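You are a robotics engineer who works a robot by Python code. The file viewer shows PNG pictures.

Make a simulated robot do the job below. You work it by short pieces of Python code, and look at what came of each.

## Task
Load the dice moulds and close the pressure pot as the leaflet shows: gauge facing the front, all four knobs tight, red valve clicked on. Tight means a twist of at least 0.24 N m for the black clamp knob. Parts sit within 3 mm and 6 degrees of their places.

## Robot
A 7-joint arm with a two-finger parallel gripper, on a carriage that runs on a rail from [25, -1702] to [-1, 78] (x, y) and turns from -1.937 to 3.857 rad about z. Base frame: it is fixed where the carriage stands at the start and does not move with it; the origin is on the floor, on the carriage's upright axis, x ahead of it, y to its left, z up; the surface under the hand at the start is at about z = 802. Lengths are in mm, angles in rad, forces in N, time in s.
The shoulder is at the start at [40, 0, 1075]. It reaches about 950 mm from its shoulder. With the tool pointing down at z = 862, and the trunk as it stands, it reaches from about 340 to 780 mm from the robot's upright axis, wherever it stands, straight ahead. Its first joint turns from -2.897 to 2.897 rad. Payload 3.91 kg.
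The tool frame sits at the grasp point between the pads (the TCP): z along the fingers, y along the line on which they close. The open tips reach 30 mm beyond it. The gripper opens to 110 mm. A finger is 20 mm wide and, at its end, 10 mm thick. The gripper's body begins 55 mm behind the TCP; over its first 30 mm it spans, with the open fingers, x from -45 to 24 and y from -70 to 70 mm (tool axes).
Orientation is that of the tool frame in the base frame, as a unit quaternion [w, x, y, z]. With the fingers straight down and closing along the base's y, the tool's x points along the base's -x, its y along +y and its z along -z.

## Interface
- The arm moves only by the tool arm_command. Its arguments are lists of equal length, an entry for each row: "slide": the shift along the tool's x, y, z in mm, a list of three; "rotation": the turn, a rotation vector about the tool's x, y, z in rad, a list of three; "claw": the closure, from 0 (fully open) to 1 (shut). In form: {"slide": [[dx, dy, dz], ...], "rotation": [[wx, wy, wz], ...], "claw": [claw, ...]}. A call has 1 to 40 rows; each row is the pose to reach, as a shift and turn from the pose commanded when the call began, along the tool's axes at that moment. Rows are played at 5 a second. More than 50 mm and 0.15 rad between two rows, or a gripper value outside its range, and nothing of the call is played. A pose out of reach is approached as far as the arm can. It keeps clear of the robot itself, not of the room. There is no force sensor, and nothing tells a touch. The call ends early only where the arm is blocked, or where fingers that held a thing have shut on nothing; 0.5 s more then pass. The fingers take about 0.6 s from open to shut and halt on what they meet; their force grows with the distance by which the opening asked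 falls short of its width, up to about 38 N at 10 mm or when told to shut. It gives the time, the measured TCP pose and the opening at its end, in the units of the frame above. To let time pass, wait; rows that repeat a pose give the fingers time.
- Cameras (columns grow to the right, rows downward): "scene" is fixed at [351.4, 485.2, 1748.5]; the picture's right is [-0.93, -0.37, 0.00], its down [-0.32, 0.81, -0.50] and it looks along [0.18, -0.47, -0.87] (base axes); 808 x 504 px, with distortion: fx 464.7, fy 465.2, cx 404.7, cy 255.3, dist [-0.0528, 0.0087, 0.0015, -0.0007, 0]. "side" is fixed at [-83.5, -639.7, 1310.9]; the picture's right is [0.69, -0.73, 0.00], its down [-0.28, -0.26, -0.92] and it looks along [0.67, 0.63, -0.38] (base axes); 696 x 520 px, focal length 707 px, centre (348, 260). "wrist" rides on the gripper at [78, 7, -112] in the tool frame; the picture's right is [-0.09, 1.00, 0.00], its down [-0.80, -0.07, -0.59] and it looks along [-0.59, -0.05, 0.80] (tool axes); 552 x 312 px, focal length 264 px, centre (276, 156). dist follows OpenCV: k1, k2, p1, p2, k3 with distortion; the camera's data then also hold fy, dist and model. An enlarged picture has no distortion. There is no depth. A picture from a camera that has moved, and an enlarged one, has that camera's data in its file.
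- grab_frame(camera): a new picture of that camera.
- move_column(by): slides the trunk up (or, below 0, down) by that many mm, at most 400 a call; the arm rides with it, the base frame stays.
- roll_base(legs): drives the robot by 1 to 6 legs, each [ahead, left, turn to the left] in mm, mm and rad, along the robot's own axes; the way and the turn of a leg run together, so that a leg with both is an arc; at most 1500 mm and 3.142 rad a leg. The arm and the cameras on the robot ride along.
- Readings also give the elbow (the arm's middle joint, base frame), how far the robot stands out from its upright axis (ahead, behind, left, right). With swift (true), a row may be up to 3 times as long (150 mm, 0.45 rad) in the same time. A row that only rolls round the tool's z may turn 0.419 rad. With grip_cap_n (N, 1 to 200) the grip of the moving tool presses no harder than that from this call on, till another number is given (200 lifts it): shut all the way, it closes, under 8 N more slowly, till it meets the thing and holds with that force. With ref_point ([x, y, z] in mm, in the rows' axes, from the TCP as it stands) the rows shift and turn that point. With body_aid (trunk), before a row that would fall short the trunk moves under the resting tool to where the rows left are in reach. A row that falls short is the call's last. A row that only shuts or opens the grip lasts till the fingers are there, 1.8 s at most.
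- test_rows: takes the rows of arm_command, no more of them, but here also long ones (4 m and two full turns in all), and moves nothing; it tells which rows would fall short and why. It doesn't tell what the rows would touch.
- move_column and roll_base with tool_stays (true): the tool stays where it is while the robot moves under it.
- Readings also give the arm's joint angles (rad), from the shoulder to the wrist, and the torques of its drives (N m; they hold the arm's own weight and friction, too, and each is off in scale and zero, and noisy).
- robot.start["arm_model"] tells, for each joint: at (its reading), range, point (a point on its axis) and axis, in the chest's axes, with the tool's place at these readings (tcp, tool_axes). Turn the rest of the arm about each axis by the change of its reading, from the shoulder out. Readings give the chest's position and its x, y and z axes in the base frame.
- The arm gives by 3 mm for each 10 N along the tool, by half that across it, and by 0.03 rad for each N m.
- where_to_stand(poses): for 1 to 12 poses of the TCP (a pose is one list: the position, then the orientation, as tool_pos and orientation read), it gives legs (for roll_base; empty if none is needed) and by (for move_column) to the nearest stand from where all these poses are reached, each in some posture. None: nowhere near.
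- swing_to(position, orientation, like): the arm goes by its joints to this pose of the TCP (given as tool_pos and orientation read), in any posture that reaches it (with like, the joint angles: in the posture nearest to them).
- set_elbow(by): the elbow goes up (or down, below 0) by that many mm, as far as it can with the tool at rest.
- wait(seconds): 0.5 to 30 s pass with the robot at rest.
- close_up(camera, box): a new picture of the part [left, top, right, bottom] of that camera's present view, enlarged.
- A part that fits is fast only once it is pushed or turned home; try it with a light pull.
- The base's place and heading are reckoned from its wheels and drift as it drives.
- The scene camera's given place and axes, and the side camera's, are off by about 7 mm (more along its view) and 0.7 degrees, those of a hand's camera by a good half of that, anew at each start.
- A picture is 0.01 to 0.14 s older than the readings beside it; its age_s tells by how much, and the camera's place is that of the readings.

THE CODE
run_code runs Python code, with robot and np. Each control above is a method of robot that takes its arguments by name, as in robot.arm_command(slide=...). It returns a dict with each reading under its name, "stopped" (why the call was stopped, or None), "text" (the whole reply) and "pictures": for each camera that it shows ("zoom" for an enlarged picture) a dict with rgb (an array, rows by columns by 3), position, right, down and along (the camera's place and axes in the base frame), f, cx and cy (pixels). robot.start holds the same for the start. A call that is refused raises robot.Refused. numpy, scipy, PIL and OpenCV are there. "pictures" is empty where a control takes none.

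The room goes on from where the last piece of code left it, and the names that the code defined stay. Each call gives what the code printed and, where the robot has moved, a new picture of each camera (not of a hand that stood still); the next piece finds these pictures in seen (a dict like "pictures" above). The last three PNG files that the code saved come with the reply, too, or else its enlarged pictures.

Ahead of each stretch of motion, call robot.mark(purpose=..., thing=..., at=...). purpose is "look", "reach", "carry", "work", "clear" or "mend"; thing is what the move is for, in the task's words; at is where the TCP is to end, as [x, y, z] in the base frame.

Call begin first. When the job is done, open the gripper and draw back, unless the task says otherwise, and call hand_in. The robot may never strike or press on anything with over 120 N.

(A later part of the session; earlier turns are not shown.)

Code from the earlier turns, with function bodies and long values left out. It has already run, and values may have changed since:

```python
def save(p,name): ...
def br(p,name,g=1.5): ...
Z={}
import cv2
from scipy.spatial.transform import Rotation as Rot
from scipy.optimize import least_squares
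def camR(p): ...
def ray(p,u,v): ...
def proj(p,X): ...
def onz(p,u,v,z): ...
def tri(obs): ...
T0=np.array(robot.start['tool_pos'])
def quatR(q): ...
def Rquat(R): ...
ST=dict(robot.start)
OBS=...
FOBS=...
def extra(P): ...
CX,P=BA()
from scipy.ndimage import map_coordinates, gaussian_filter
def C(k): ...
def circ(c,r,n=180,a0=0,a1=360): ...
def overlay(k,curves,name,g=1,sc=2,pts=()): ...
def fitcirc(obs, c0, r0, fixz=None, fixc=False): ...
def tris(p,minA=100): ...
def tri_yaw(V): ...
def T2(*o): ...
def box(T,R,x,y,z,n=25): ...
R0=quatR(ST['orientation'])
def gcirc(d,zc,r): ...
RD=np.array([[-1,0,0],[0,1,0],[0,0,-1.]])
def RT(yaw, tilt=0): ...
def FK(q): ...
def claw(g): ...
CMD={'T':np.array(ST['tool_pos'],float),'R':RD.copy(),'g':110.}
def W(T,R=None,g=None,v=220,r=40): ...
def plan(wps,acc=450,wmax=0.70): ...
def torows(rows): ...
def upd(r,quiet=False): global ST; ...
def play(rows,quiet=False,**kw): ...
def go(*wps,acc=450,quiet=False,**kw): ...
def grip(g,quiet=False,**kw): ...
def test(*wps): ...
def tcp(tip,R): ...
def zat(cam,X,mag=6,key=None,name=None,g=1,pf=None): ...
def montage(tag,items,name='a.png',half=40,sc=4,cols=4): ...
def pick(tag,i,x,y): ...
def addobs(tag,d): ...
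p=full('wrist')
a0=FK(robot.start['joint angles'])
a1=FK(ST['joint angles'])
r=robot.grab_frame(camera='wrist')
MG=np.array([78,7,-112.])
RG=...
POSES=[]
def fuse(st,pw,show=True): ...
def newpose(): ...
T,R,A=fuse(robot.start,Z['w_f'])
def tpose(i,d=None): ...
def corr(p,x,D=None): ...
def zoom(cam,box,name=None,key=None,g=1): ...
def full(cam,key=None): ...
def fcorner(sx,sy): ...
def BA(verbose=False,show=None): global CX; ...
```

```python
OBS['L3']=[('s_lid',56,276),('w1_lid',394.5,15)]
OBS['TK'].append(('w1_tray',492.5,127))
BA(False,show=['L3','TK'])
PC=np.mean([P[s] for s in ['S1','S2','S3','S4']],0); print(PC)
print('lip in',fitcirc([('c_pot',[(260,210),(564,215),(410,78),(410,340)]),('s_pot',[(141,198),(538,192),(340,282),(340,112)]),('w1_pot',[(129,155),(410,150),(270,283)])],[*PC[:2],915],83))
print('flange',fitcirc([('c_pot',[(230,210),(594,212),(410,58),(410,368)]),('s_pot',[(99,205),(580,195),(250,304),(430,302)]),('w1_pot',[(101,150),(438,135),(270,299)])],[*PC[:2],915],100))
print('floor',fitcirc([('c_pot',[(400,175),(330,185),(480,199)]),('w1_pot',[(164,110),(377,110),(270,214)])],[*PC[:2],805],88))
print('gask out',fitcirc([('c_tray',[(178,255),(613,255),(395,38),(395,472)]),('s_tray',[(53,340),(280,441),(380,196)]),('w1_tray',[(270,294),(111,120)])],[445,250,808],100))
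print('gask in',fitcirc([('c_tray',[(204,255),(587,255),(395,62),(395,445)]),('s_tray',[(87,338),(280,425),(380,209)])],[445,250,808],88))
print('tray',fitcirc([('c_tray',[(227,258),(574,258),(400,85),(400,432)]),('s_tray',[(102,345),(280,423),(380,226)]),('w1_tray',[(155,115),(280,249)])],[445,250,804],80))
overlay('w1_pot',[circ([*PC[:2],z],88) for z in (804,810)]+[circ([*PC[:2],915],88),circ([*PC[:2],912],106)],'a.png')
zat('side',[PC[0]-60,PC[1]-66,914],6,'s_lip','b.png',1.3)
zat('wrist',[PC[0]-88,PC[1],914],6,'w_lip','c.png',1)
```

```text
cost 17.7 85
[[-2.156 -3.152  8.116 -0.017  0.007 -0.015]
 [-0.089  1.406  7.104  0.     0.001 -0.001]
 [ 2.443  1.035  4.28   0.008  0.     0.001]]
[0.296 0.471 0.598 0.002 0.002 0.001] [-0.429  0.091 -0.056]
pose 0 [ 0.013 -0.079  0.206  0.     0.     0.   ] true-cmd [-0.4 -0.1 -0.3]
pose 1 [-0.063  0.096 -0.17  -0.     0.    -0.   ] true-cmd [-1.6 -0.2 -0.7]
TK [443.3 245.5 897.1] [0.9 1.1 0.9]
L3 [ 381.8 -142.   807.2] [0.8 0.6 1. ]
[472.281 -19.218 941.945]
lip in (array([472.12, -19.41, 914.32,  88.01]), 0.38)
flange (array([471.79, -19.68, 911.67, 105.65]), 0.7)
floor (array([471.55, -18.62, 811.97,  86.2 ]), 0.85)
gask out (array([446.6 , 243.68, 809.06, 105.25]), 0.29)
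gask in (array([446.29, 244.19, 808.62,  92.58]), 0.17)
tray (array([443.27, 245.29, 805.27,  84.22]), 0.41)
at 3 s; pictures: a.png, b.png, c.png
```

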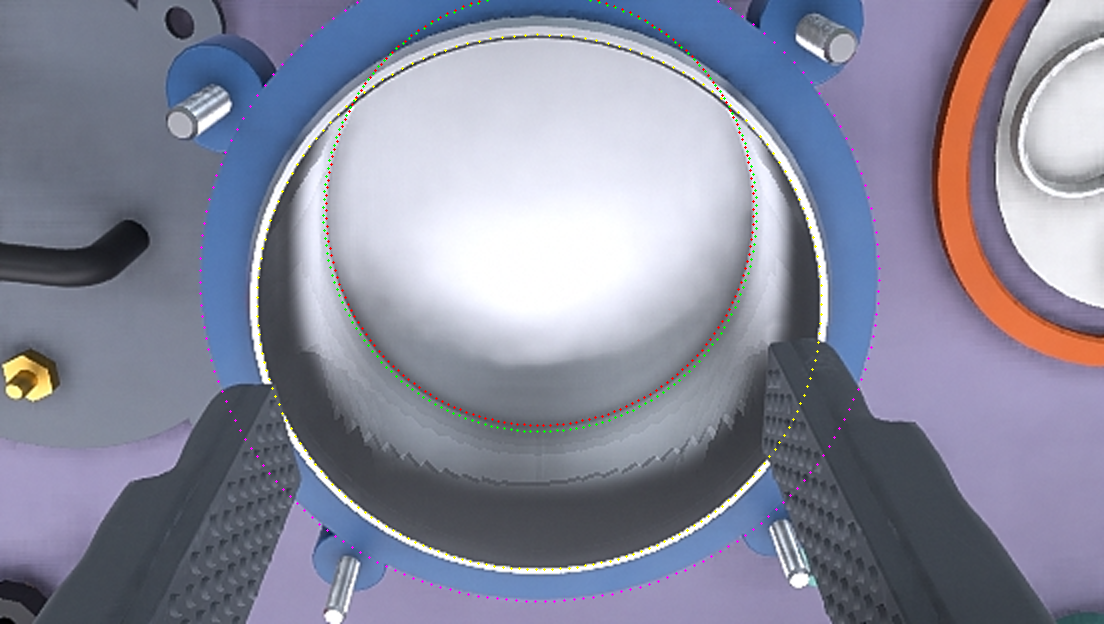

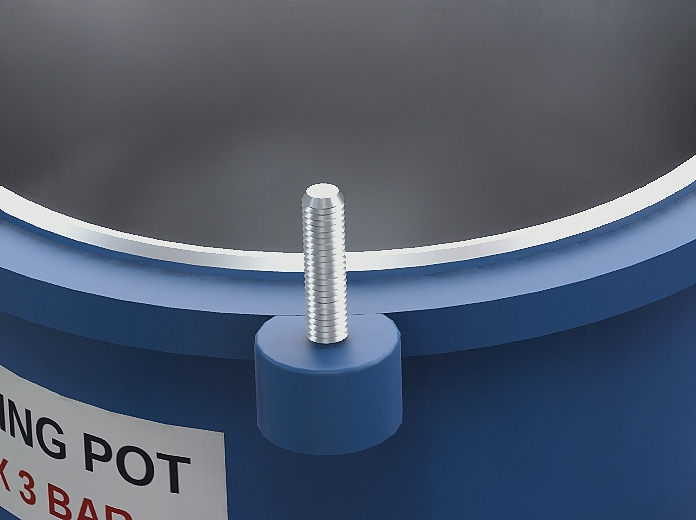

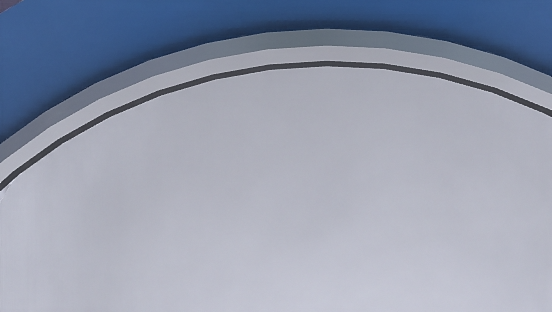

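```python
go(W([443.8,245.6,985],RD,g=50,r=70),W([443.8,245.6,907],v=120))
newpose()
zoom('wrist',[130,0,420,164],'a.png','w2_tray')
zat('side',[443,245,870],4,'s2','b.png',1.5)
```

```text
t 5.5 stop None T [443.5, 245.5, 908.7] err [-0.3 -0.1  1.7] rot [ 0.004  0.004 -0.002] gap 50.1 
   q [-0.164, 0.592, 0.471, 1.967, -0.408, 0.677, 0.892] tau [-1.43, -16.45, 2.64, -6.48, -0.13, -0.17, -0.12]
pose 2 [442.7 245.1 909. ] -cmd [-1.1 -0.5  2. ] [ 0.004  0.003 -0.002] spread [[0.8, 0.4, -0.3], [-1.0, 0.8, 0.1], [0.2, -1.2, 0.2]]
at 5 s; pictures: scene, wrist, side, a.png, b.png
```

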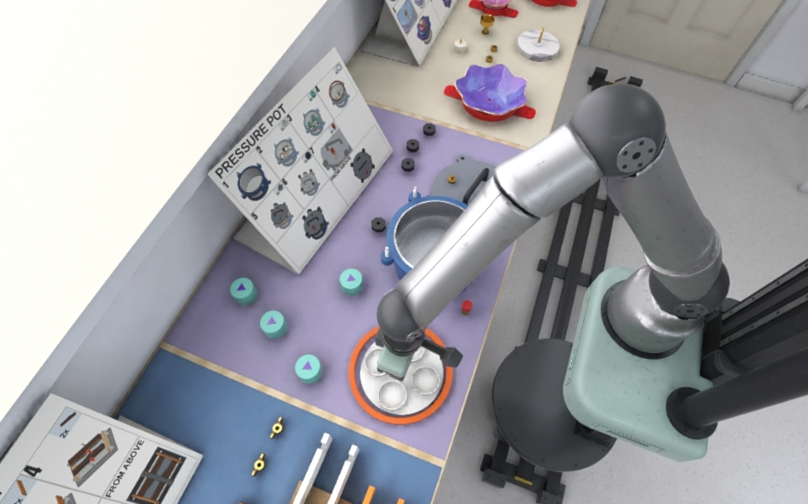

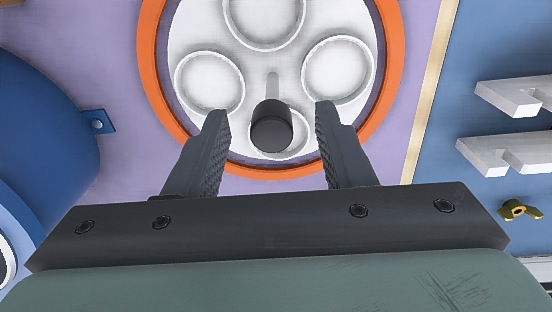

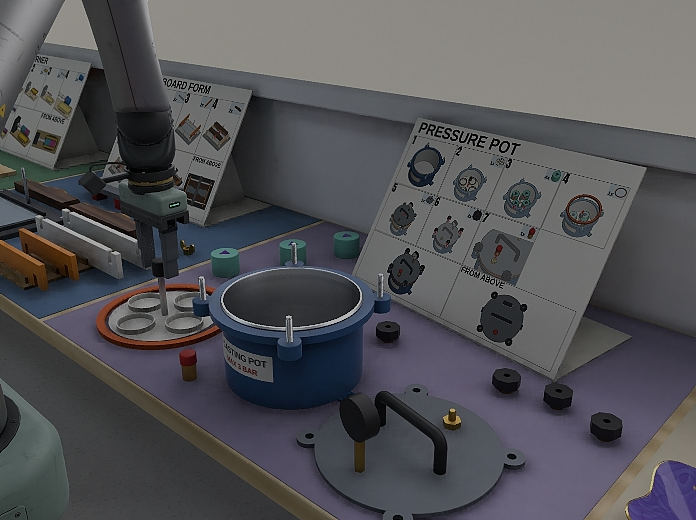

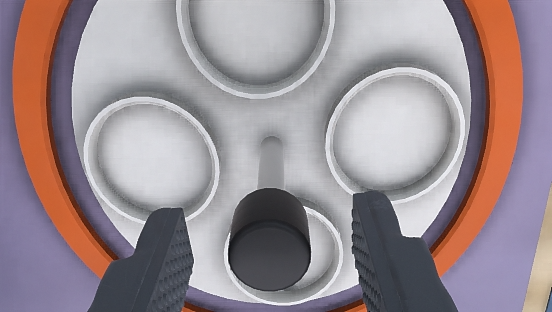

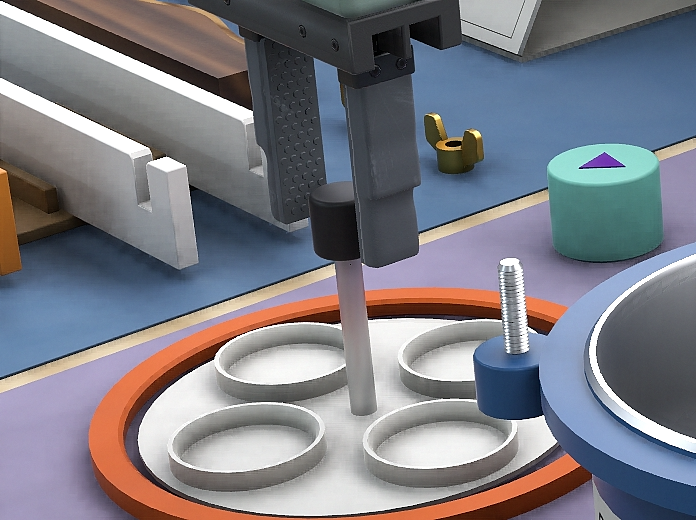

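```python
def edgefit(keys,c,r,w=2.0,free='xy',chan=None,sign=0,arcs=((0,360),),it=3,minq=0.3,ret=False):
    x=np.r_[c,r].astype(float)
    if isinstance(keys,str): keys=[keys]
    for _ in range(it):
        obs=[]
        for k in keys:
            p=C(k); im=p['rgb'].astype(float); im=im.mean(2) if chan is None else im@np.array(chan,float); im=gaussian_filter(im,0.7)
            ar=arcs[k] if isinstance(arcs,dict) else arcs
            a=np.radians(np.concatenate([np.arange(a0,a1,2.) for a0,a1 in ar])); s=np.linspace(-w,w,81)
            X=np.stack([x[0]+np.outer(np.cos(a),x[3]+s),x[1]+np.outer(np.sin(a),x[3]+s),np.full((len(a),81),x[2])],-1); uv=proj(p,X)
            ok=((uv>2)&(uv<np.array(im.shape[::-1])-2)).all((1,2))
            val=map_coordinates(im,[uv[...,1]-0.5,uv[...,0]-0.5],order=3,mode='nearest'); g=np.gradient(val,axis=1); g=abs(g) if sign==0 else g*sign
            j=g.argmax(1); m=g.max(1); ok&=(j>2)&(j<78)
            if ok.any(): ok&=m>minq*np.median(m[ok])
            pts=uv[np.arange(len(a)),j][ok]
            d=np.c_[(pts[:,0]-p['cx'])/p['f'],(pts[:,1]-p['cy'])/p['f'],np.ones(len(pts))]@camR(p).T
            obs.append((p['position'],d))
        idx=['xyzr'.index(f) for f in free]
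        def res(y):
            xx=x.copy(); xx[idx]=y
            return np.concatenate([np.linalg.norm((o+d*((xx[2]-o[2])/d[:,2])[:,None])[:,:2]-xx[:2],axis=1)-xx[3] for o,d in obs])
        s=least_squares(res,x[idx],loss='cauchy',f_scale=0.25); x[idx]=s.x; w=max(w*0.6,0.7)
    if not ret: print('  fit',x.round(2),'n',len(s.fun),'med',np.median(abs(s.fun)).round(2))
    return x
tr=edgefit('w2_tray',[443.3,245.3,805],84,chan=[0,1,0],sign=-1,free='xyr',arcs=((-20,20),(60,150),(210,300)))
gk=edgefit('w2_tray',[446.4,244,808],105,chan=[1,0,-1],sign=-1,free='xyr')
RING=[]
for a in (0,90,180,270):
    c=np.array([443.3+51*np.cos(np.radians(a+1)),245.3+51*np.sin(np.radians(a+1)),813])
    RING.append(edgefit('w2_tray',c,26.5,w=1.5,sign=1,free='xyr'))
kn=edgefit('w2_tray',[443.3,245.5,895],11,sign=1,free='xyr',arcs=((-85,85),))
overlay('w2_tray',[circ(x[:3],x[3]) for x in [tr,gk,kn]+RING],'a.png')
Z['w2_full']=full('wrist')
gk=edgefit(['w2_full','w1_tray','c_tray'],[446.4,244,808],105,chan=[1,0,-1],sign=-1,free='xyzr',arcs={'w2_full':((-25,25),(50,310)),'w1_tray':((-30,60),),'c_tray':((180,360),)})
gi=edgefit(['c_tray'],gk[:3],92.5,chan=[1,0,-1],sign=1,free='r',arcs=((40,180),))
```

```text
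fit [442.75 245.35 805.    83.92] n 85 med 0.05
  fit [446.42 243.7  808.   105.4 ] n 70 med 0.04
  fit [493.77 246.02 813.    26.61] n 128 med 0.06
  fit [442.1  296.27 813.    26.67] n 153 med 0.04
  fit [391.79 244.62 813.    26.68] n 100 med 0.04
  fit [443.97 194.16 813.    26.32] n 148 med 0.21
  fit [443.3  245.15 895.    11.85] n 85 med 0.04
  fit [446.47 243.71 807.91 105.42] n 194 med 0.05
  fit [446.47 243.71 807.91  93.04] n 70 med 0.05
at 5 s; pictures: a.png
```

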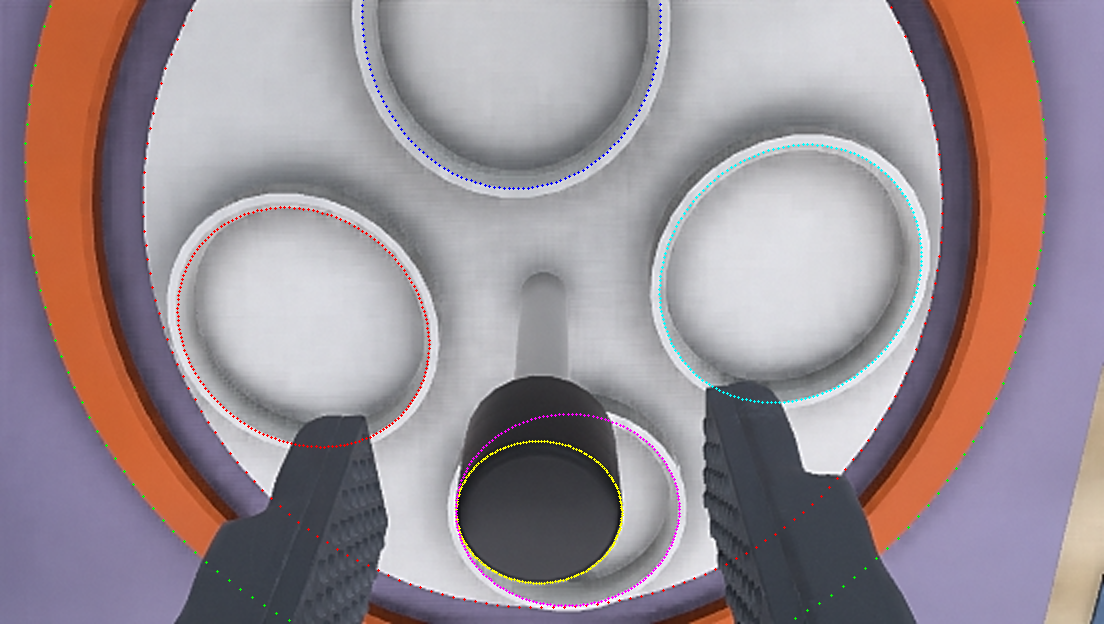

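```python
grip(0)
robot.mark(purpose='carry',thing='tray for the dice moulds',at=[472.3,-19.2,913])
go(W([443.8,245.6,1075],v=200,r=70),W([473.2,-18.9,1075],r=35),W([473.2,-18.9,1032],v=100))
newpose(); Z['w3']=full('wrist')
zoom('wrist',[130,0,420,164],'a.png','w3_tray')
zat('side',[472,-19,930],3,'s3','b.png',1.5)
```

```text
t 6.2 stop None T [443.4, 245.6, 908.3] err [-0.4  0.   1.3] rot [ 0.004  0.004 -0.002] gap 22.7 
   q [-0.166, 0.592, 0.471, 1.967, -0.408, 0.675, 0.894] tau [-1.1, -17.19, 3.05, -6.52, 0.06, -0.17, -0.16]
t 9.5 stop None T [474.2, -18.6, 1031.7] err [ 1.   0.3 -0.3] rot [-0.002  0.    -0.002] gap 22.7 
   q [0.445, 0.274, 0.463, 2.005, -0.157, 0.895, 0.101] tau [-0.71, -13.27, 1.2, -8.76, -0.03, 0.01, -0.15]
pose 3 [ 473.4  -18.  1031.5] -cmd [ 0.2  0.9 -0.5] [-0.001 -0.001 -0.   ] spread [[0.8, -0.6, 0.2], [-0.4, 1.6, -0.5], [-0.4, -1.1, 0.3]]
at 9 s; pictures: scene, wrist, side, a.png, b.png
```

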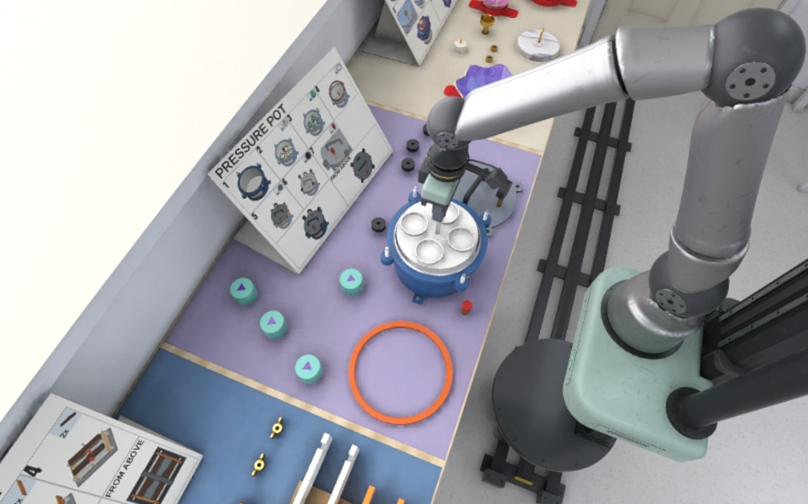

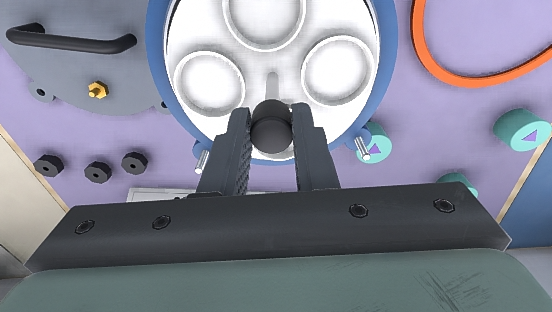

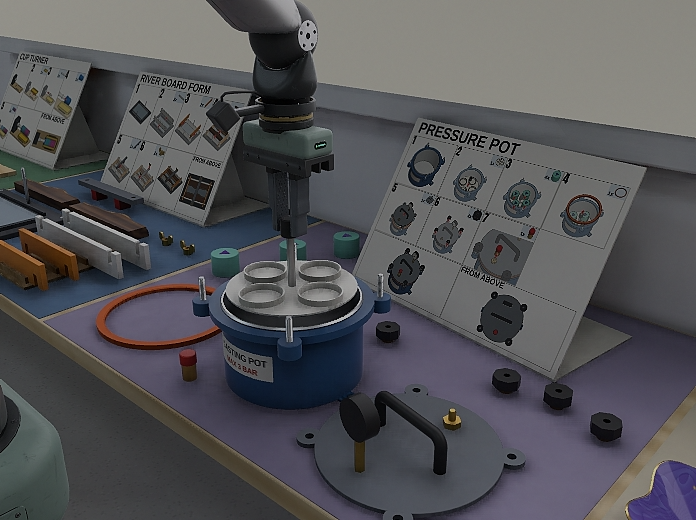

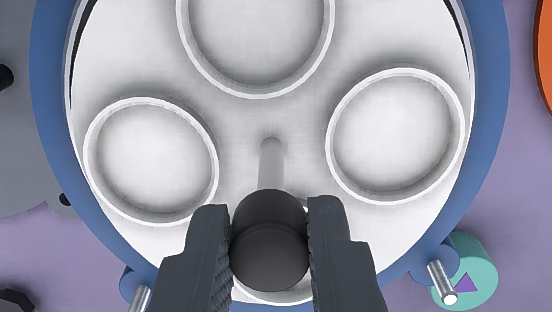

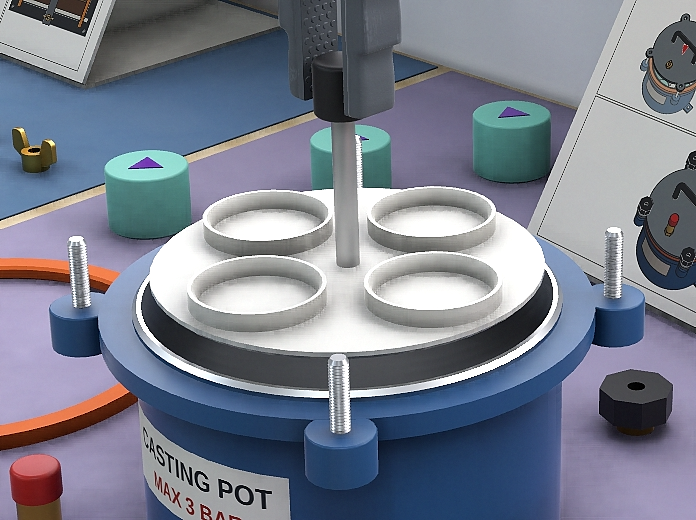

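```python
for n,t in zip(['M1','M2','M3','M4'],tris(Z['c_moulds'])):
    c=t.mean(0)+0.5
    if n!='M1': OBS[n]=[('c_moulds',*c)]; P[n]=onz(C('c_moulds'),*c,839)
    print(n,P[n])
montage('p3',[('wrist',n) for n in ['S3','S4','N','L1','K2','K3','K4','M1']])
t3=edgefit(['s3'],[473.4,-18.5,928],84,sign=-1,free='xy',arcs=((130,320),))
for a in (0,90,180,270):
    c=np.array([473.4+51*np.cos(np.radians(a+1)),-18.3+51*np.sin(np.radians(a+1)),936])
    edgefit(['w3_tray','s3'],c,26.6,w=1.3,sign=1,free='xyz')
```

```text
M1 [615.453 314.815 839.447]
M2 [727.485 259.807 839.   ]
M3 [826.099 217.949 839.   ]
M4 [618.469 108.013 839.   ]
  fit [473.2  -17.99 928.    84.  ] n 86 med 0.17
  fit [524.96 -17.03 935.63  26.6 ] n 215 med 0.2
  fit [473.11  32.71 935.4   26.6 ] n 294 med 0.16
  fit [422.69 -18.92 935.64  26.6 ] n 246 med 0.19
  fit [474.51 -69.25 936.03  26.6 ] n 301 med 0.15
at 9 s; pictures: a.png
```

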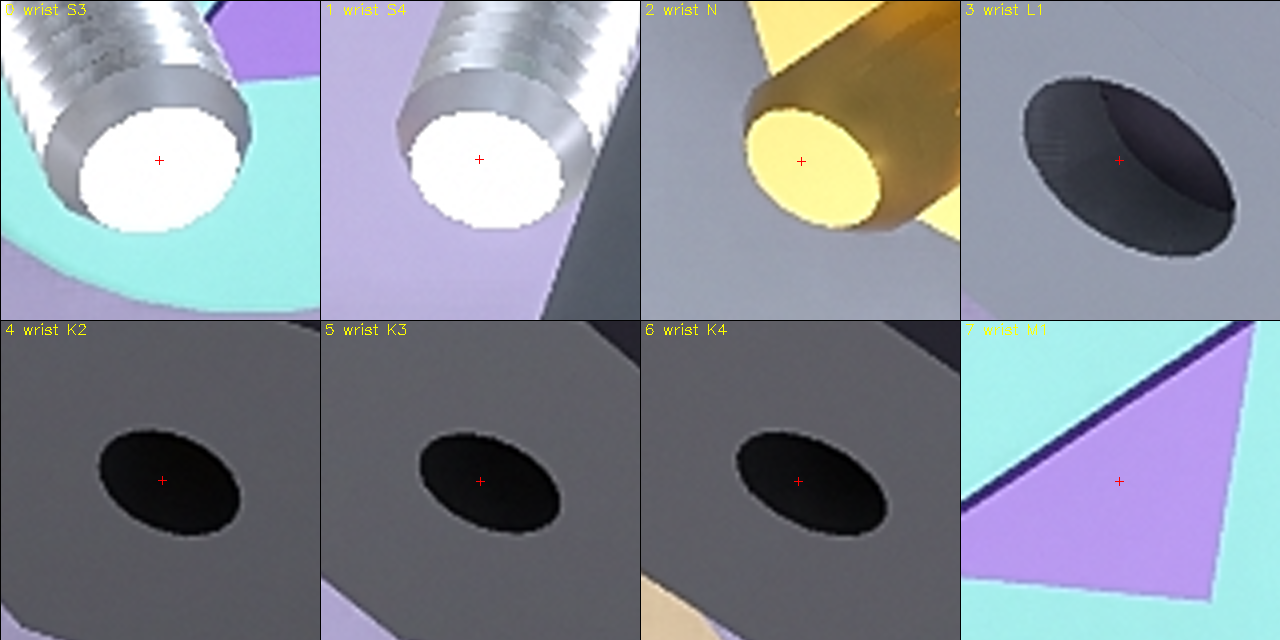

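```python
addobs('p3',{0:(160,170),1:(486,170),2:(813,168),3:(1130,167),4:(170,482),5:(490,483),6:(812,483)})
t=tris(Z['p3_wrist_M1']); print(t)
if t: OBS['M1'].append(('p3_wrist_M1',*(t[0].mean(0)+0.5)))
BA(False,show=['S1','S2','S3','S4','M1'])
PC=np.mean([P[s] for s in ['S1','S2','S3','S4']],0); print(PC)
go(W([472.2,-19.8,1020],v=60,r=5),W([472.2,-19.8,925],v=120,r=5),W([472.2,-19.8,910.5],v=40))
newpose(); Z['w4']=full('wrist')
zoom('wrist',[130,0,420,164],'a.png','w4_tray')
for a in (0,90,180,270):
    c=np.array([472.3+51*np.cos(np.radians(a+1)),-19.2+51*np.sin(np.radians(a+1)),817])
    edgefit(['w4_tray'],c,26.6,w=1.5,sign=1,free='xyz')
```

```text
[array([[453.275, 184.639],
       [466.091, 105.606],
       [360.944, 175.704]], dtype=float32)]
cost 18.7 101
[[-2.336 -3.419  7.678 -0.017  0.007 -0.015]
 [-0.463  1.241  6.978  0.     0.001 -0.001]
 [ 2.481  0.946  4.273  0.008 -0.     0.001]]
[0.27  0.455 0.585 0.002 0.001 0.001] [-0.425  0.088 -0.054]
pose 0 [ 0.064 -0.112  0.229  0.     0.    -0.   ] true-cmd [-0.3 -0.2 -0.3]
pose 1 [ 0.2    0.144 -0.251  0.     0.    -0.   ] true-cmd [-1.4 -0.1 -0.7]
pose 3 [-0.314 -0.017  0.053 -0.    -0.     0.   ] true-cmd [-0.1  0.9 -0.5]
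S1 [ 393.2 -100.7  941.8] [0.5 0.4 0.7]
S2 [391.1  60.3 941.7] [0.5 0.5 0.7]
S3 [552.1  62.4 941.9] [0.6 0.5 0.7]
S4 [554.1 -98.6 941.8] [0.5 0.4 0.7]
M1 [616.2 315.  839. ] [1.  1.1 1. ]
[472.642 -19.144 941.8  ]
t 11.4 stop None T [472.4, -20.2, 916.2] err [ 0.2 -0.4  5.7] rot [ 0.     0.    -0.002] gap 22.7 
   q [0.353, 0.485, 0.363, 2.094, -0.295, 0.609, 0.216] tau [-1.24, -8.27, 0.84, -3.33, -0.11, -0.72, -0.02]
pose 4 [472.2 -19.7 915.7] -cmd [0.  0.1 5.2] [-0.    -0.001 -0.001] spread [[0.2, -0.5, 0.5], [-0.6, 0.4, 0.3], [0.4, 0.1, -0.8]]
  fit [522.12 -19.52 818.26  26.6 ] n 106 med 0.27
  fit [471.56  31.22 820.8   26.6 ] n 105 med 0.04
  fit [421.53 -20.35 820.52  26.6 ] n 95 med 0.03
  fit [477.13 -72.74 807.3   26.6 ] n 130 med 0.24
at 11 s; pictures: scene, wrist, side, a.png
```

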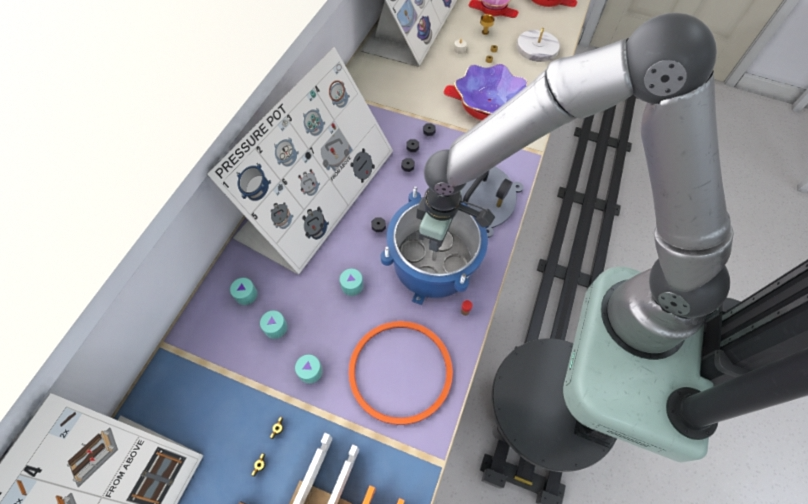

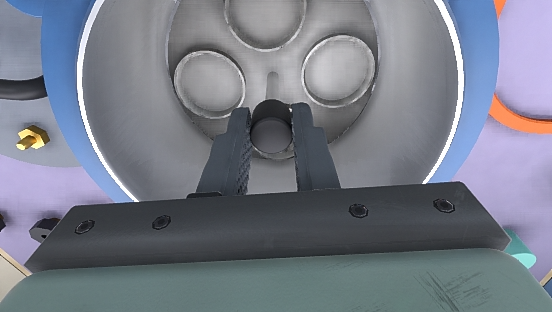

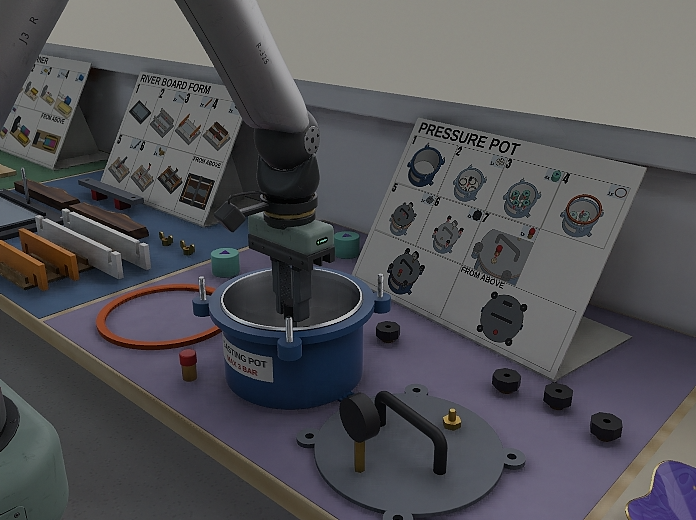

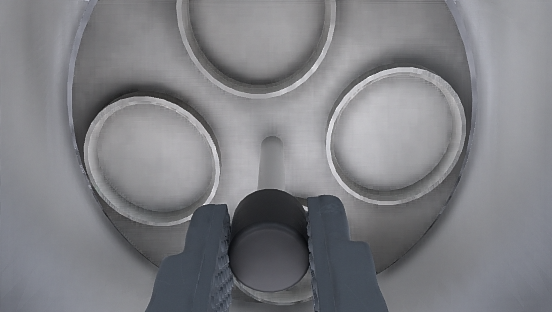

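```python
TC=np.array([472.4,-19.7])
robot.mark(purpose='clear',thing='tray for the dice moulds',at=[472.2,-19.8,1000])
play([dict(T=np.array([472.2,-19.8,915.5]),R=RD,g=40)],quiet=True)
robot.mark(purpose='reach',thing='dice mould',at=[616.2,315,853])
R=RT(-11)
go(W([472.2,-19.8,1005],RD,g=50,v=200,r=45),W([560,190,985],RT(-7),g=70,r=60),W([616.5,315.1,920],R,g=75,r=35),W([616.5,315.1,852],v=100))
newpose()
zoom('wrist',[130,20,420,184],'a.png','w5')
def mouldfit(k,c,z):
    m=edgefit(k,[c[0],c[1],z-1],25,w=4,chan=[-1,1,0],sign=-1,free='xyr',arcs=((-80+YAW(),80+YAW()),))
    T,R=tpose(Z[k]['pose']); 
    for t in tris(Z[k]):
        V=np.array([onz(C(k),u+0.5,v+0.5,z+0.7) for u,v in t]); cc,y=tri_yaw(V); print('  tri',cc.round(1),round((y+120)%120,1),'in tool',(R.T@(cc-T)).round(1))
    return m
def YAW(): return np.degrees(np.arctan2(-CMD['R'][0,1],CMD['R'][1,1]))
mouldfit('w5',P['M1'],838)
```

```text
t 16.1 stop None T [616.5, 314.9, 851.5] err [ 0.  -0.2 -0.5] rot [-0.004  0.002 -0.002] gap 74.9 
   q [-0.318, 1.054, 0.342, 1.18, -0.363, 0.97, 0.899] tau [-0.32, -25.08, 2.44, -8.08, -0.06, -0.13, -0.17]
pose 5 [616.  315.3 851.2] -cmd [-0.5  0.2 -0.8] [-0.003  0.002 -0.002] spread [[0.5, -0.4, 0.3], [-0.0, 0.8, -0.3], [-0.4, -0.4, -0.0]]
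  fit [616.31 314.27 837.    24.31] n 80 med 0.03
  tri [616.  314.4 838.7] 48.8 in tool [-0.2 -0.8 12.5]
at 16 s; pictures: scene, wrist, side, a.png
```

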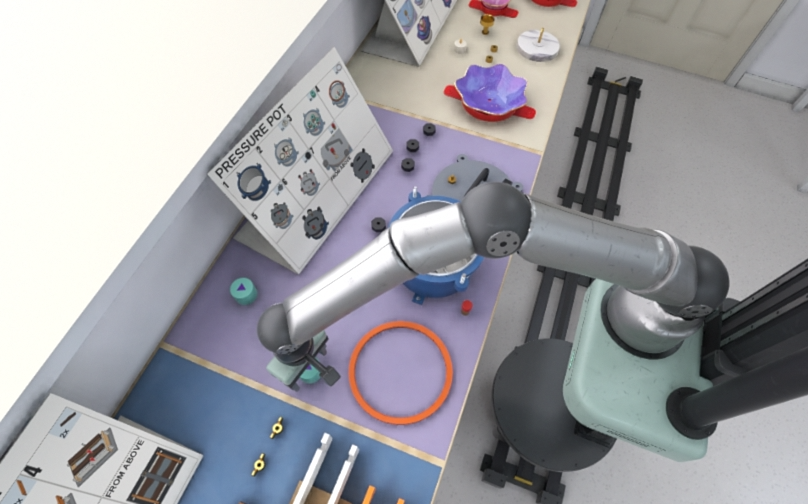

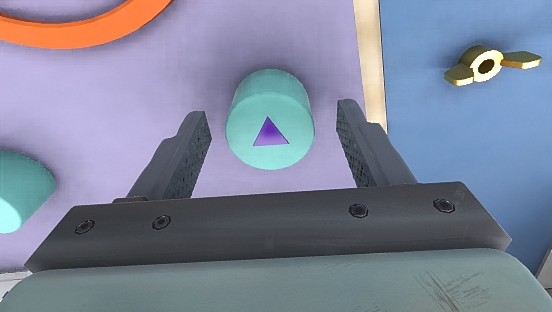

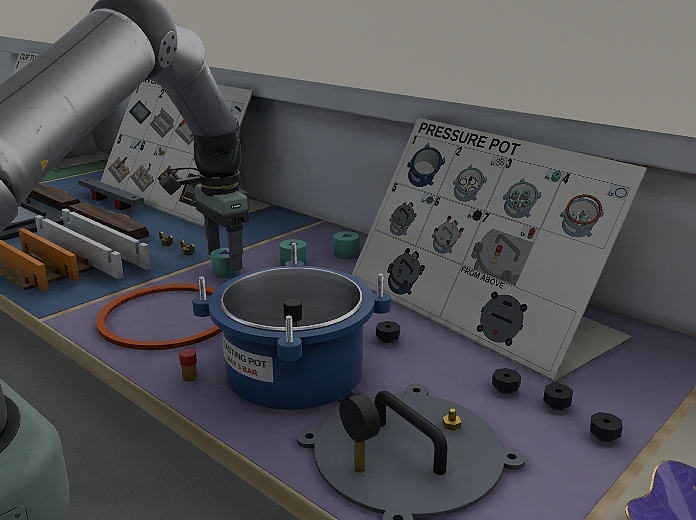

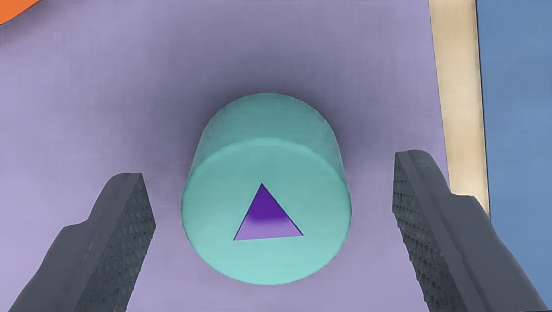

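```python
def ringxy(a): return TC+51*np.array([np.cos(np.radians(a+0.8)),np.sin(np.radians(a+0.8))])
T=CMD['T']+[0,-0.5,2.5]
play([dict(T=T,R=CMD['R'],g=58),dict(T=T,R=CMD['R'],g=43)])
x,y=ringxy(180); print(x,y)
robot.mark(purpose='carry',thing='dice mould',at=[x,y,864])
R=RT(0.8)
go(W([612,308,905],v=150,r=35),W([505,125,1000],RT(-3),r=60),W([x,y,1000],R,r=35),W([x,y,878],v=130))
newpose(); Z['w6']=full('wrist')
zoom('wrist',[130,20,420,184],'a.png','w6z')
zat('side',[440,-19,920],3,'s6','b.png',1.5)
T,_=tpose(newpose())
mouldfit('w6z',[x,y],T[2]-15)
edgefit('w6',[*PC[:2],915],88,sign=1,free='xy',arcs=((40,140),(220,320)))
for a in (90,270): edgefit(['w6z'],[*ringxy(a),821],26.6,w=1.5,sign=1,free='xy')
```

```text
t 16.8 stop None T [616.5, 313.0, 852.9] err [ 0.  -1.6 -1.6] rot [-0.004  0.002 -0.002] gap 47.6 
   q [-0.314, 1.051, 0.342, 1.182, -0.363, 0.972, 0.897] tau [-1.04, -25.97, 2.58, -8.59, -0.07, 0.05, -0.06]
421.40497127552544 -20.412071197296427
t 20.9 stop None T [421.6, -20.6, 878.9] err [ 0.2 -0.2  0.9] rot [ 0.002  0.002 -0.004] gap 47.6 
   q [0.318, 0.482, 0.298, 2.265, -0.326, 0.435, 0.236] tau [-0.87, -15.3, 1.89, -4.85, 0.04, 0.0, -0.08]
pose 6 [421.9 -20.6 878.4] -cmd [ 0.4 -0.2  0.4] [ 0.001  0.002 -0.005] spread [[-0.3, 0.0, 0.5], [-0.0, 0.3, -0.9], [0.3, -0.3, 0.4]]
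  fit [422.49 -20.68 862.36  24.46] n 80 med 0.03
  fit [472.53 -19.43 915.    88.  ] n 44 med 0.17
  fit [471.78  31.39 821.    26.6 ] n 82 med 0.11
  fit [473.47 -70.67 821.    26.6 ] n 49 med 0.13
at 21 s; pictures: scene, wrist, side, a.png, b.png
```

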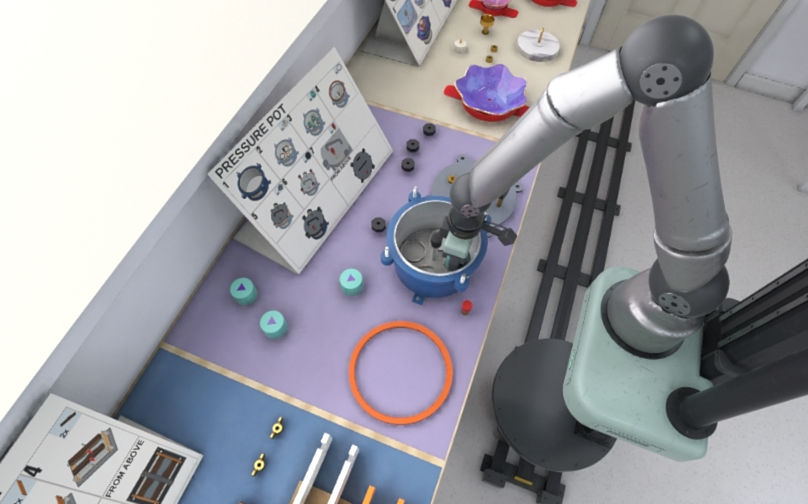

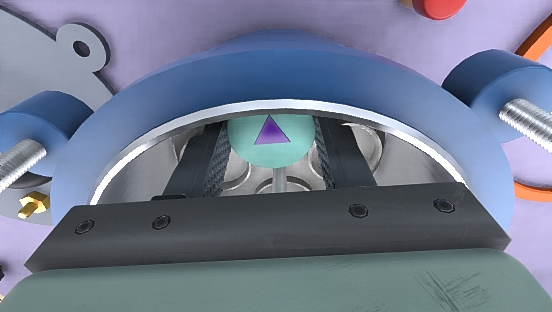

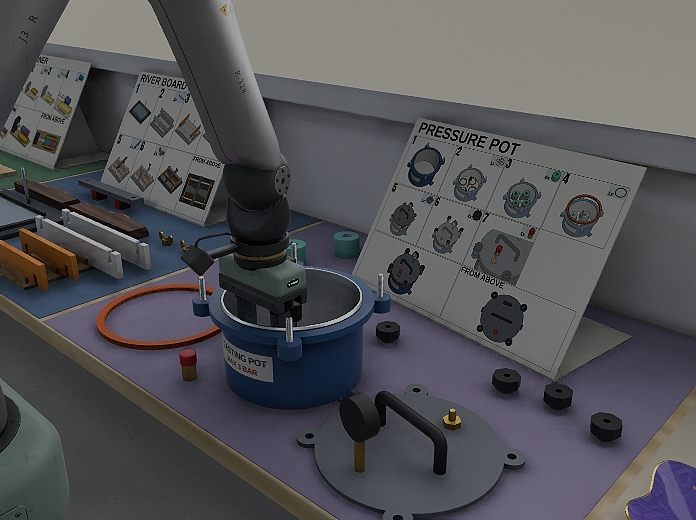

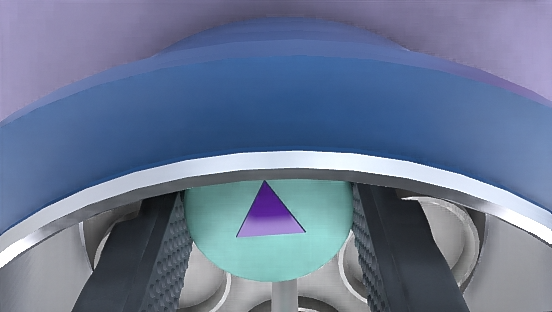

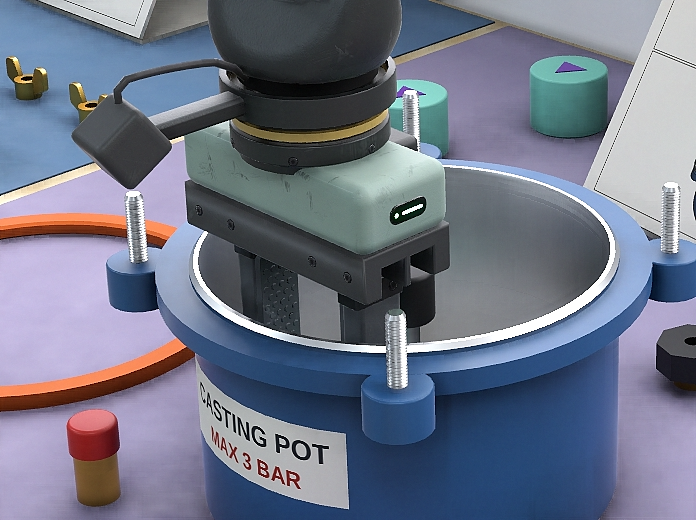

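```python
go(W([x-0.5,y+0.1,862.5],v=40))
T,_=tpose(newpose())
zoom('wrist',[130,20,420,184],'a.png','w7z')
mouldfit('w7z',[x,y],T[2]-15)
```

```text
t 21.7 stop None T [421.5, -20.3, 865.2] err [0.6 0.  2.7] rot [-0.     0.002 -0.004] gap 47.6 
   q [0.291, 0.518, 0.271, 2.265, -0.349, 0.398, 0.258] tau [-0.61, -13.91, 0.52, -4.5, -0.22, -0.13, -0.06]
pose 7 [421.5 -19.8 864.7] -cmd [0.6 0.6 2.2] [-0.     0.002 -0.003] spread [[0.0, -0.5, 0.5], [-0.6, 0.6, -0.0], [0.5, -0.0, -0.5]]
  fit [422.01 -19.86 848.71  24.59] n 76 med 0.04
at 22 s; pictures: scene, wrist, side, a.png
```

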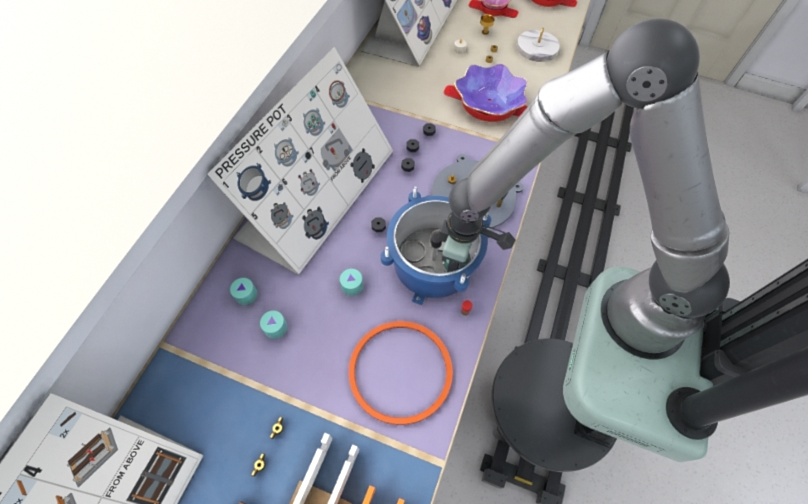

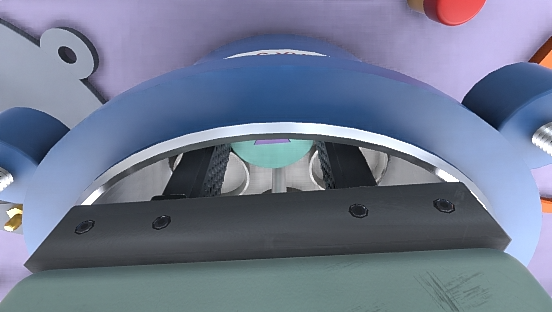

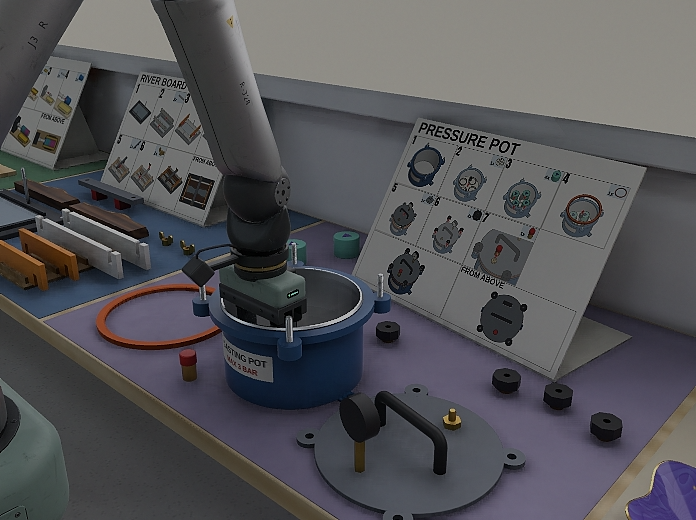

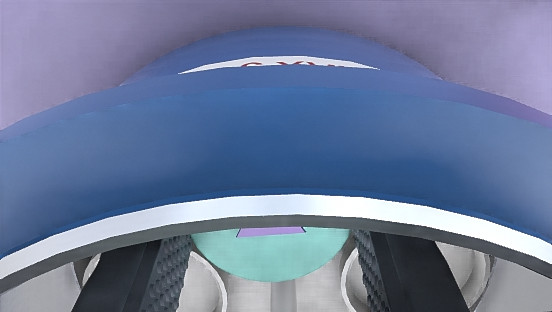

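```python
R=RT(1,20); G3=tcp([828.5,218,827],R)
test(W([500,50,1000],RT(0)),W(G3,R))
robot.mark(purpose='clear',thing='dice mould',at=[x,y,990])
play([dict(T=CMD['T']+[0,0,2],R=CMD['R'],g=60)],quiet=True)
robot.mark(purpose='reach',thing='dice mould',at=list(G3))
go(W([x,y,1000],g=60,v=200,r=40),W([640,130,985],RT(1,12),g=72,r=60),W(G3+[-18,0,55],R,g=75,r=35),W(G3,v=90))
newpose()
zoom('wrist',[130,20,420,184],'a.png','w8')
mouldfit('w8',P['M3'],838)
```

```text
every row is in reach
t 26.6 stop None T [817.2, 218.2, 856.9] err [-1.   0.4  1.7] rot [-0.002  0.001  0.003] gap 73.5 
   q [-0.239, 1.422, 0.312, 0.401, -0.456, 1.012, 0.398] tau [-1.06, -29.52, 1.49, -9.11, -0.21, -0.48, -0.09]
pose 8 [816.7 219.  856.4] -cmd [-1.6  1.1  1.2] [-0.002  0.     0.002] spread [[0.5, -0.8, 0.5], [-0.4, 0.8, -0.1], [-0.2, -0.0, -0.4]]
  fit [829.04 217.29 837.    24.56] n 80 med 0.03
  tri [828.1 217.6 838.7] 55.9 in tool [-4.7 -1.6 20.5]
at 27 s; pictures: scene, wrist, side, a.png
```

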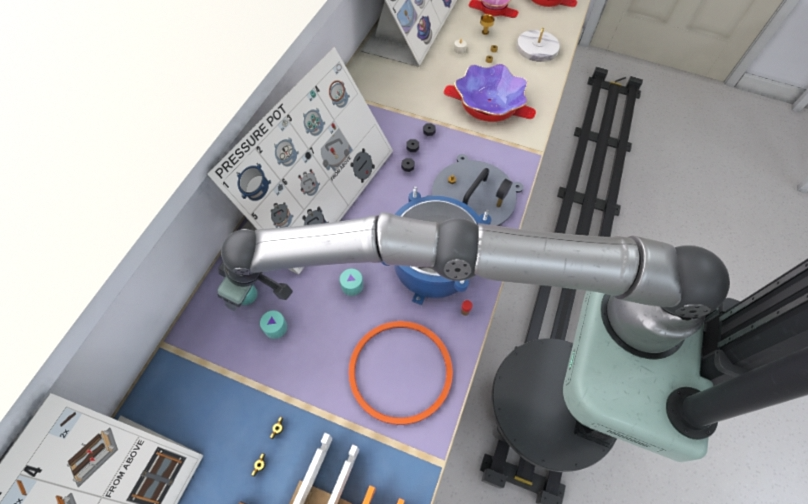

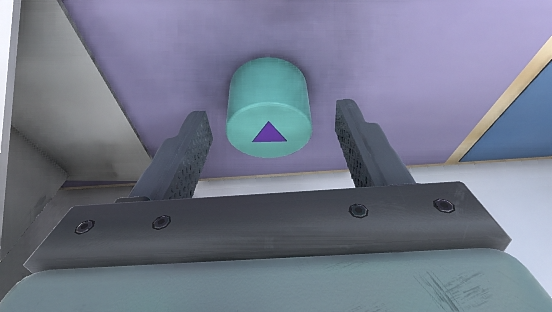

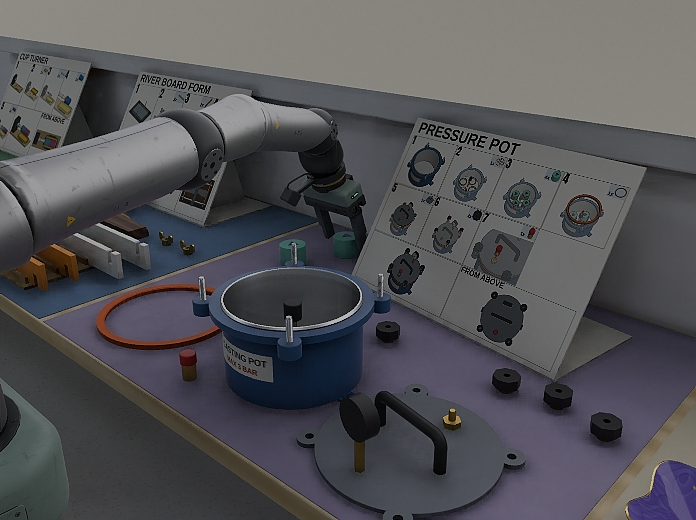

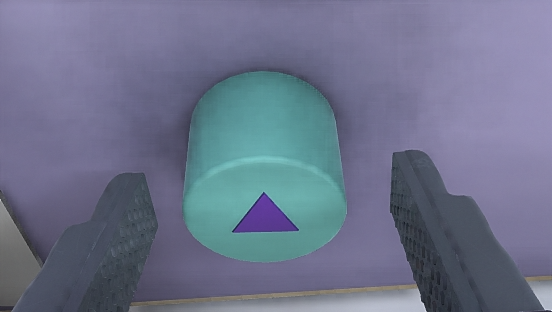

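```python
def grab_mould(d,key):
    T=CMD['T']+d
    play([dict(T=T,R=CMD['R'],g=58),dict(T=T,R=CMD['R'],g=42)])
    T,R=tpose(newpose()); zoom('wrist',[130,20,420,184],None,key)
    t=tris(Z[key]); t=max(t,key=lambda a:cv2.contourArea(a))
    V=np.array([onz(C(key),u+0.5,v+0.5,838.7) for u,v in t]); cc,yw=tri_yaw(V); yw=(yw+120)%120
    m=mouldfit(key,cc,838); c=(m[:2]+cc[:2])/2
    return R.T@(np.r_[c,802.5]-T),yw
off,yw=grab_mould([2,-1,-1],'w9'); print(off,yw)
assert 45<ST['finger_gap']<50
R=RT(1+60.8-yw,20); x,y=ringxy(0); G=np.array([x,y,813.5])-R@off; print(G)
robot.mark(purpose='carry',thing='dice mould',at=list(G))
go(W(CMD['T']+[-15,-3,55],v=120,r=35),W([660,130,1005],r=60),W([G[0],G[1],1015],R,r=35),W(G+[0,0,14],v=130))
T,Rt=tpose(newpose()); print('bottom',T+Rt@off,x,y); Z['w10']=full('wrist')
zoom('wrist',[130,0,420,164],'a.png','w10z')
zat('side',[460,-19,920],3,'s10','b.png',1.5)
mouldfit('w10z',[x,y],(T+Rt@off)[2]+35.5)
for a in (90,270): edgefit(['w10z'],[*ringxy(a),821],26.6,w=1.5,sign=1,free='xy')
```

```text
t 27.3 stop None T [819.3, 217.5, 855.4] err [-0.9  0.7  1.2] rot [-0.001 -0.001  0.001] gap 47.4 
   q [-0.241, 1.44, 0.314, 0.367, -0.454, 1.028, 0.387] tau [-1.05, -28.32, 1.09, -8.24, 0.06, -0.24, -0.17]
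pose 9 [818.4 217.7 854.4] -cmd [-1.8  0.9  0.2] [-0.002 -0.     0.   ] spread [[0.9, -0.2, 1.0], [-0.3, 0.7, -0.8], [-0.6, -0.5, -0.2]]
  fit [827.29 217.78 837.    24.14] n 80 med 0.04
  tri [826.3 217.9 838.7] 56.5 in tool [-2.1  0.  17.5]
[ 9.879  0.023 51.668] 56.54764650140248
[515.044 -19.778 865.43 ]
t 31.5 stop None T [514.6, -19.5, 880.3] err [-0.4  0.3  0.9] rot [0.002 0.003 0.   ] gap 47.4 
   q [0.225, 0.532, 0.185, 2.194, -0.403, 0.087, 0.223] tau [-1.1, -16.98, 0.73, -6.18, 0.01, -0.41, -0.06]
pose 10 [514.4 -19.2 879.8] -cmd [-0.7  0.6  0.4] [ 0.002  0.003 -0.   ] spread [[0.2, -0.3, 0.5], [0.7, 0.2, -0.7], [-0.9, 0.1, 0.2]]
bottom [522.574 -18.323 827.869] 523.3950287244745 -18.98792880270359
  fit [526.57 -19.02 862.37  23.71] n 61 med 0.37
  fit [472.09  31.56 821.    26.6 ] n 78 med 0.07
  fit [473.53 -70.21 821.    26.6 ] n 64 med 0.06
at 31 s; pictures: scene, wrist, side, a.png, b.png
```

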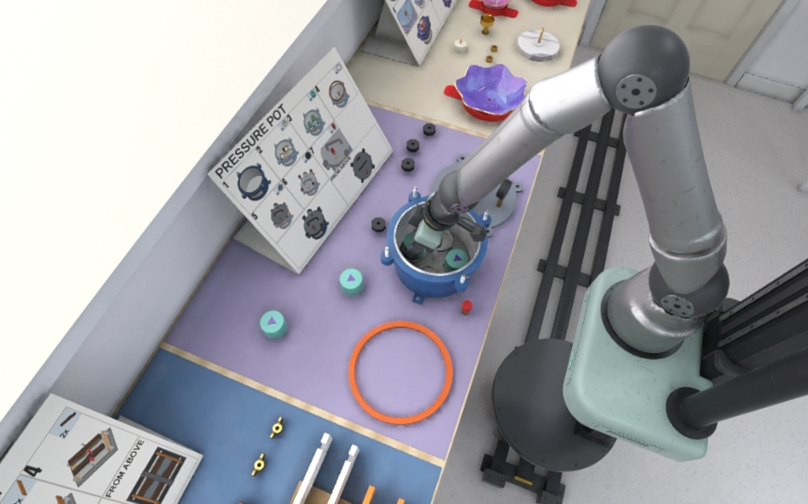

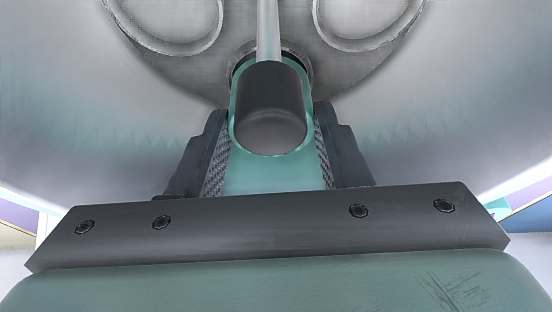

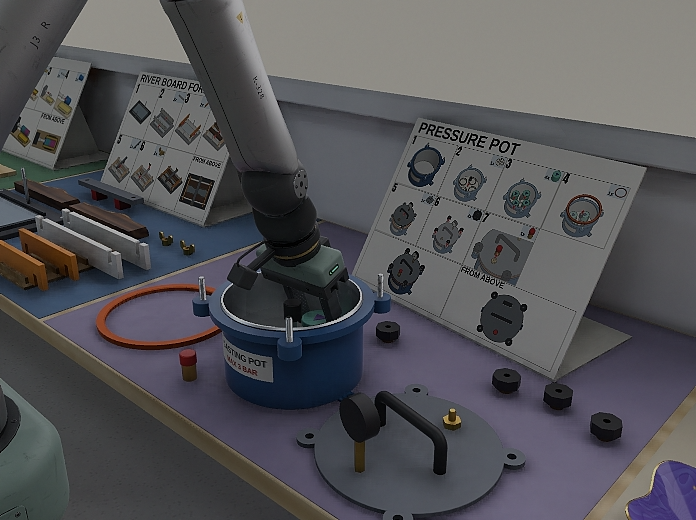

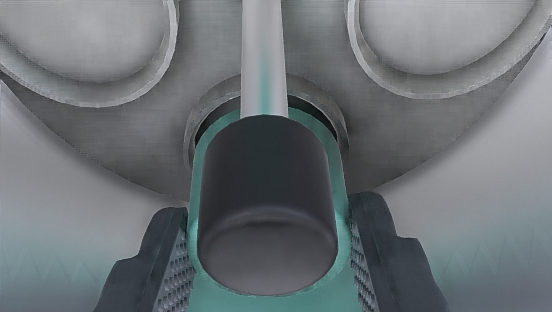

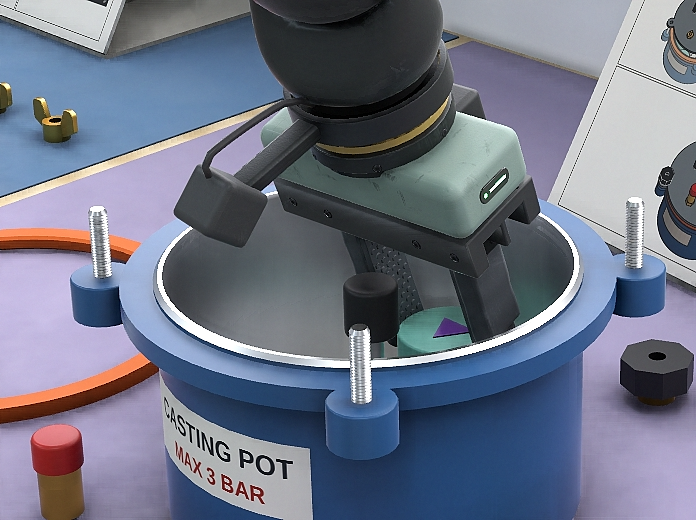

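```python
b=T+Rt@off
cv=[circ(b,24.5),circ(b+[0,0,35],24.5),circ([x,y,821],26.6)]
overlay('w10z',cv,'a.png',1.5); overlay('s10',cv+[box(T,Rt,(-45,20),(-55,55),(-55,-75))],'b.png',1.8)
```

```text
at 31 s; pictures: a.png, b.png
```

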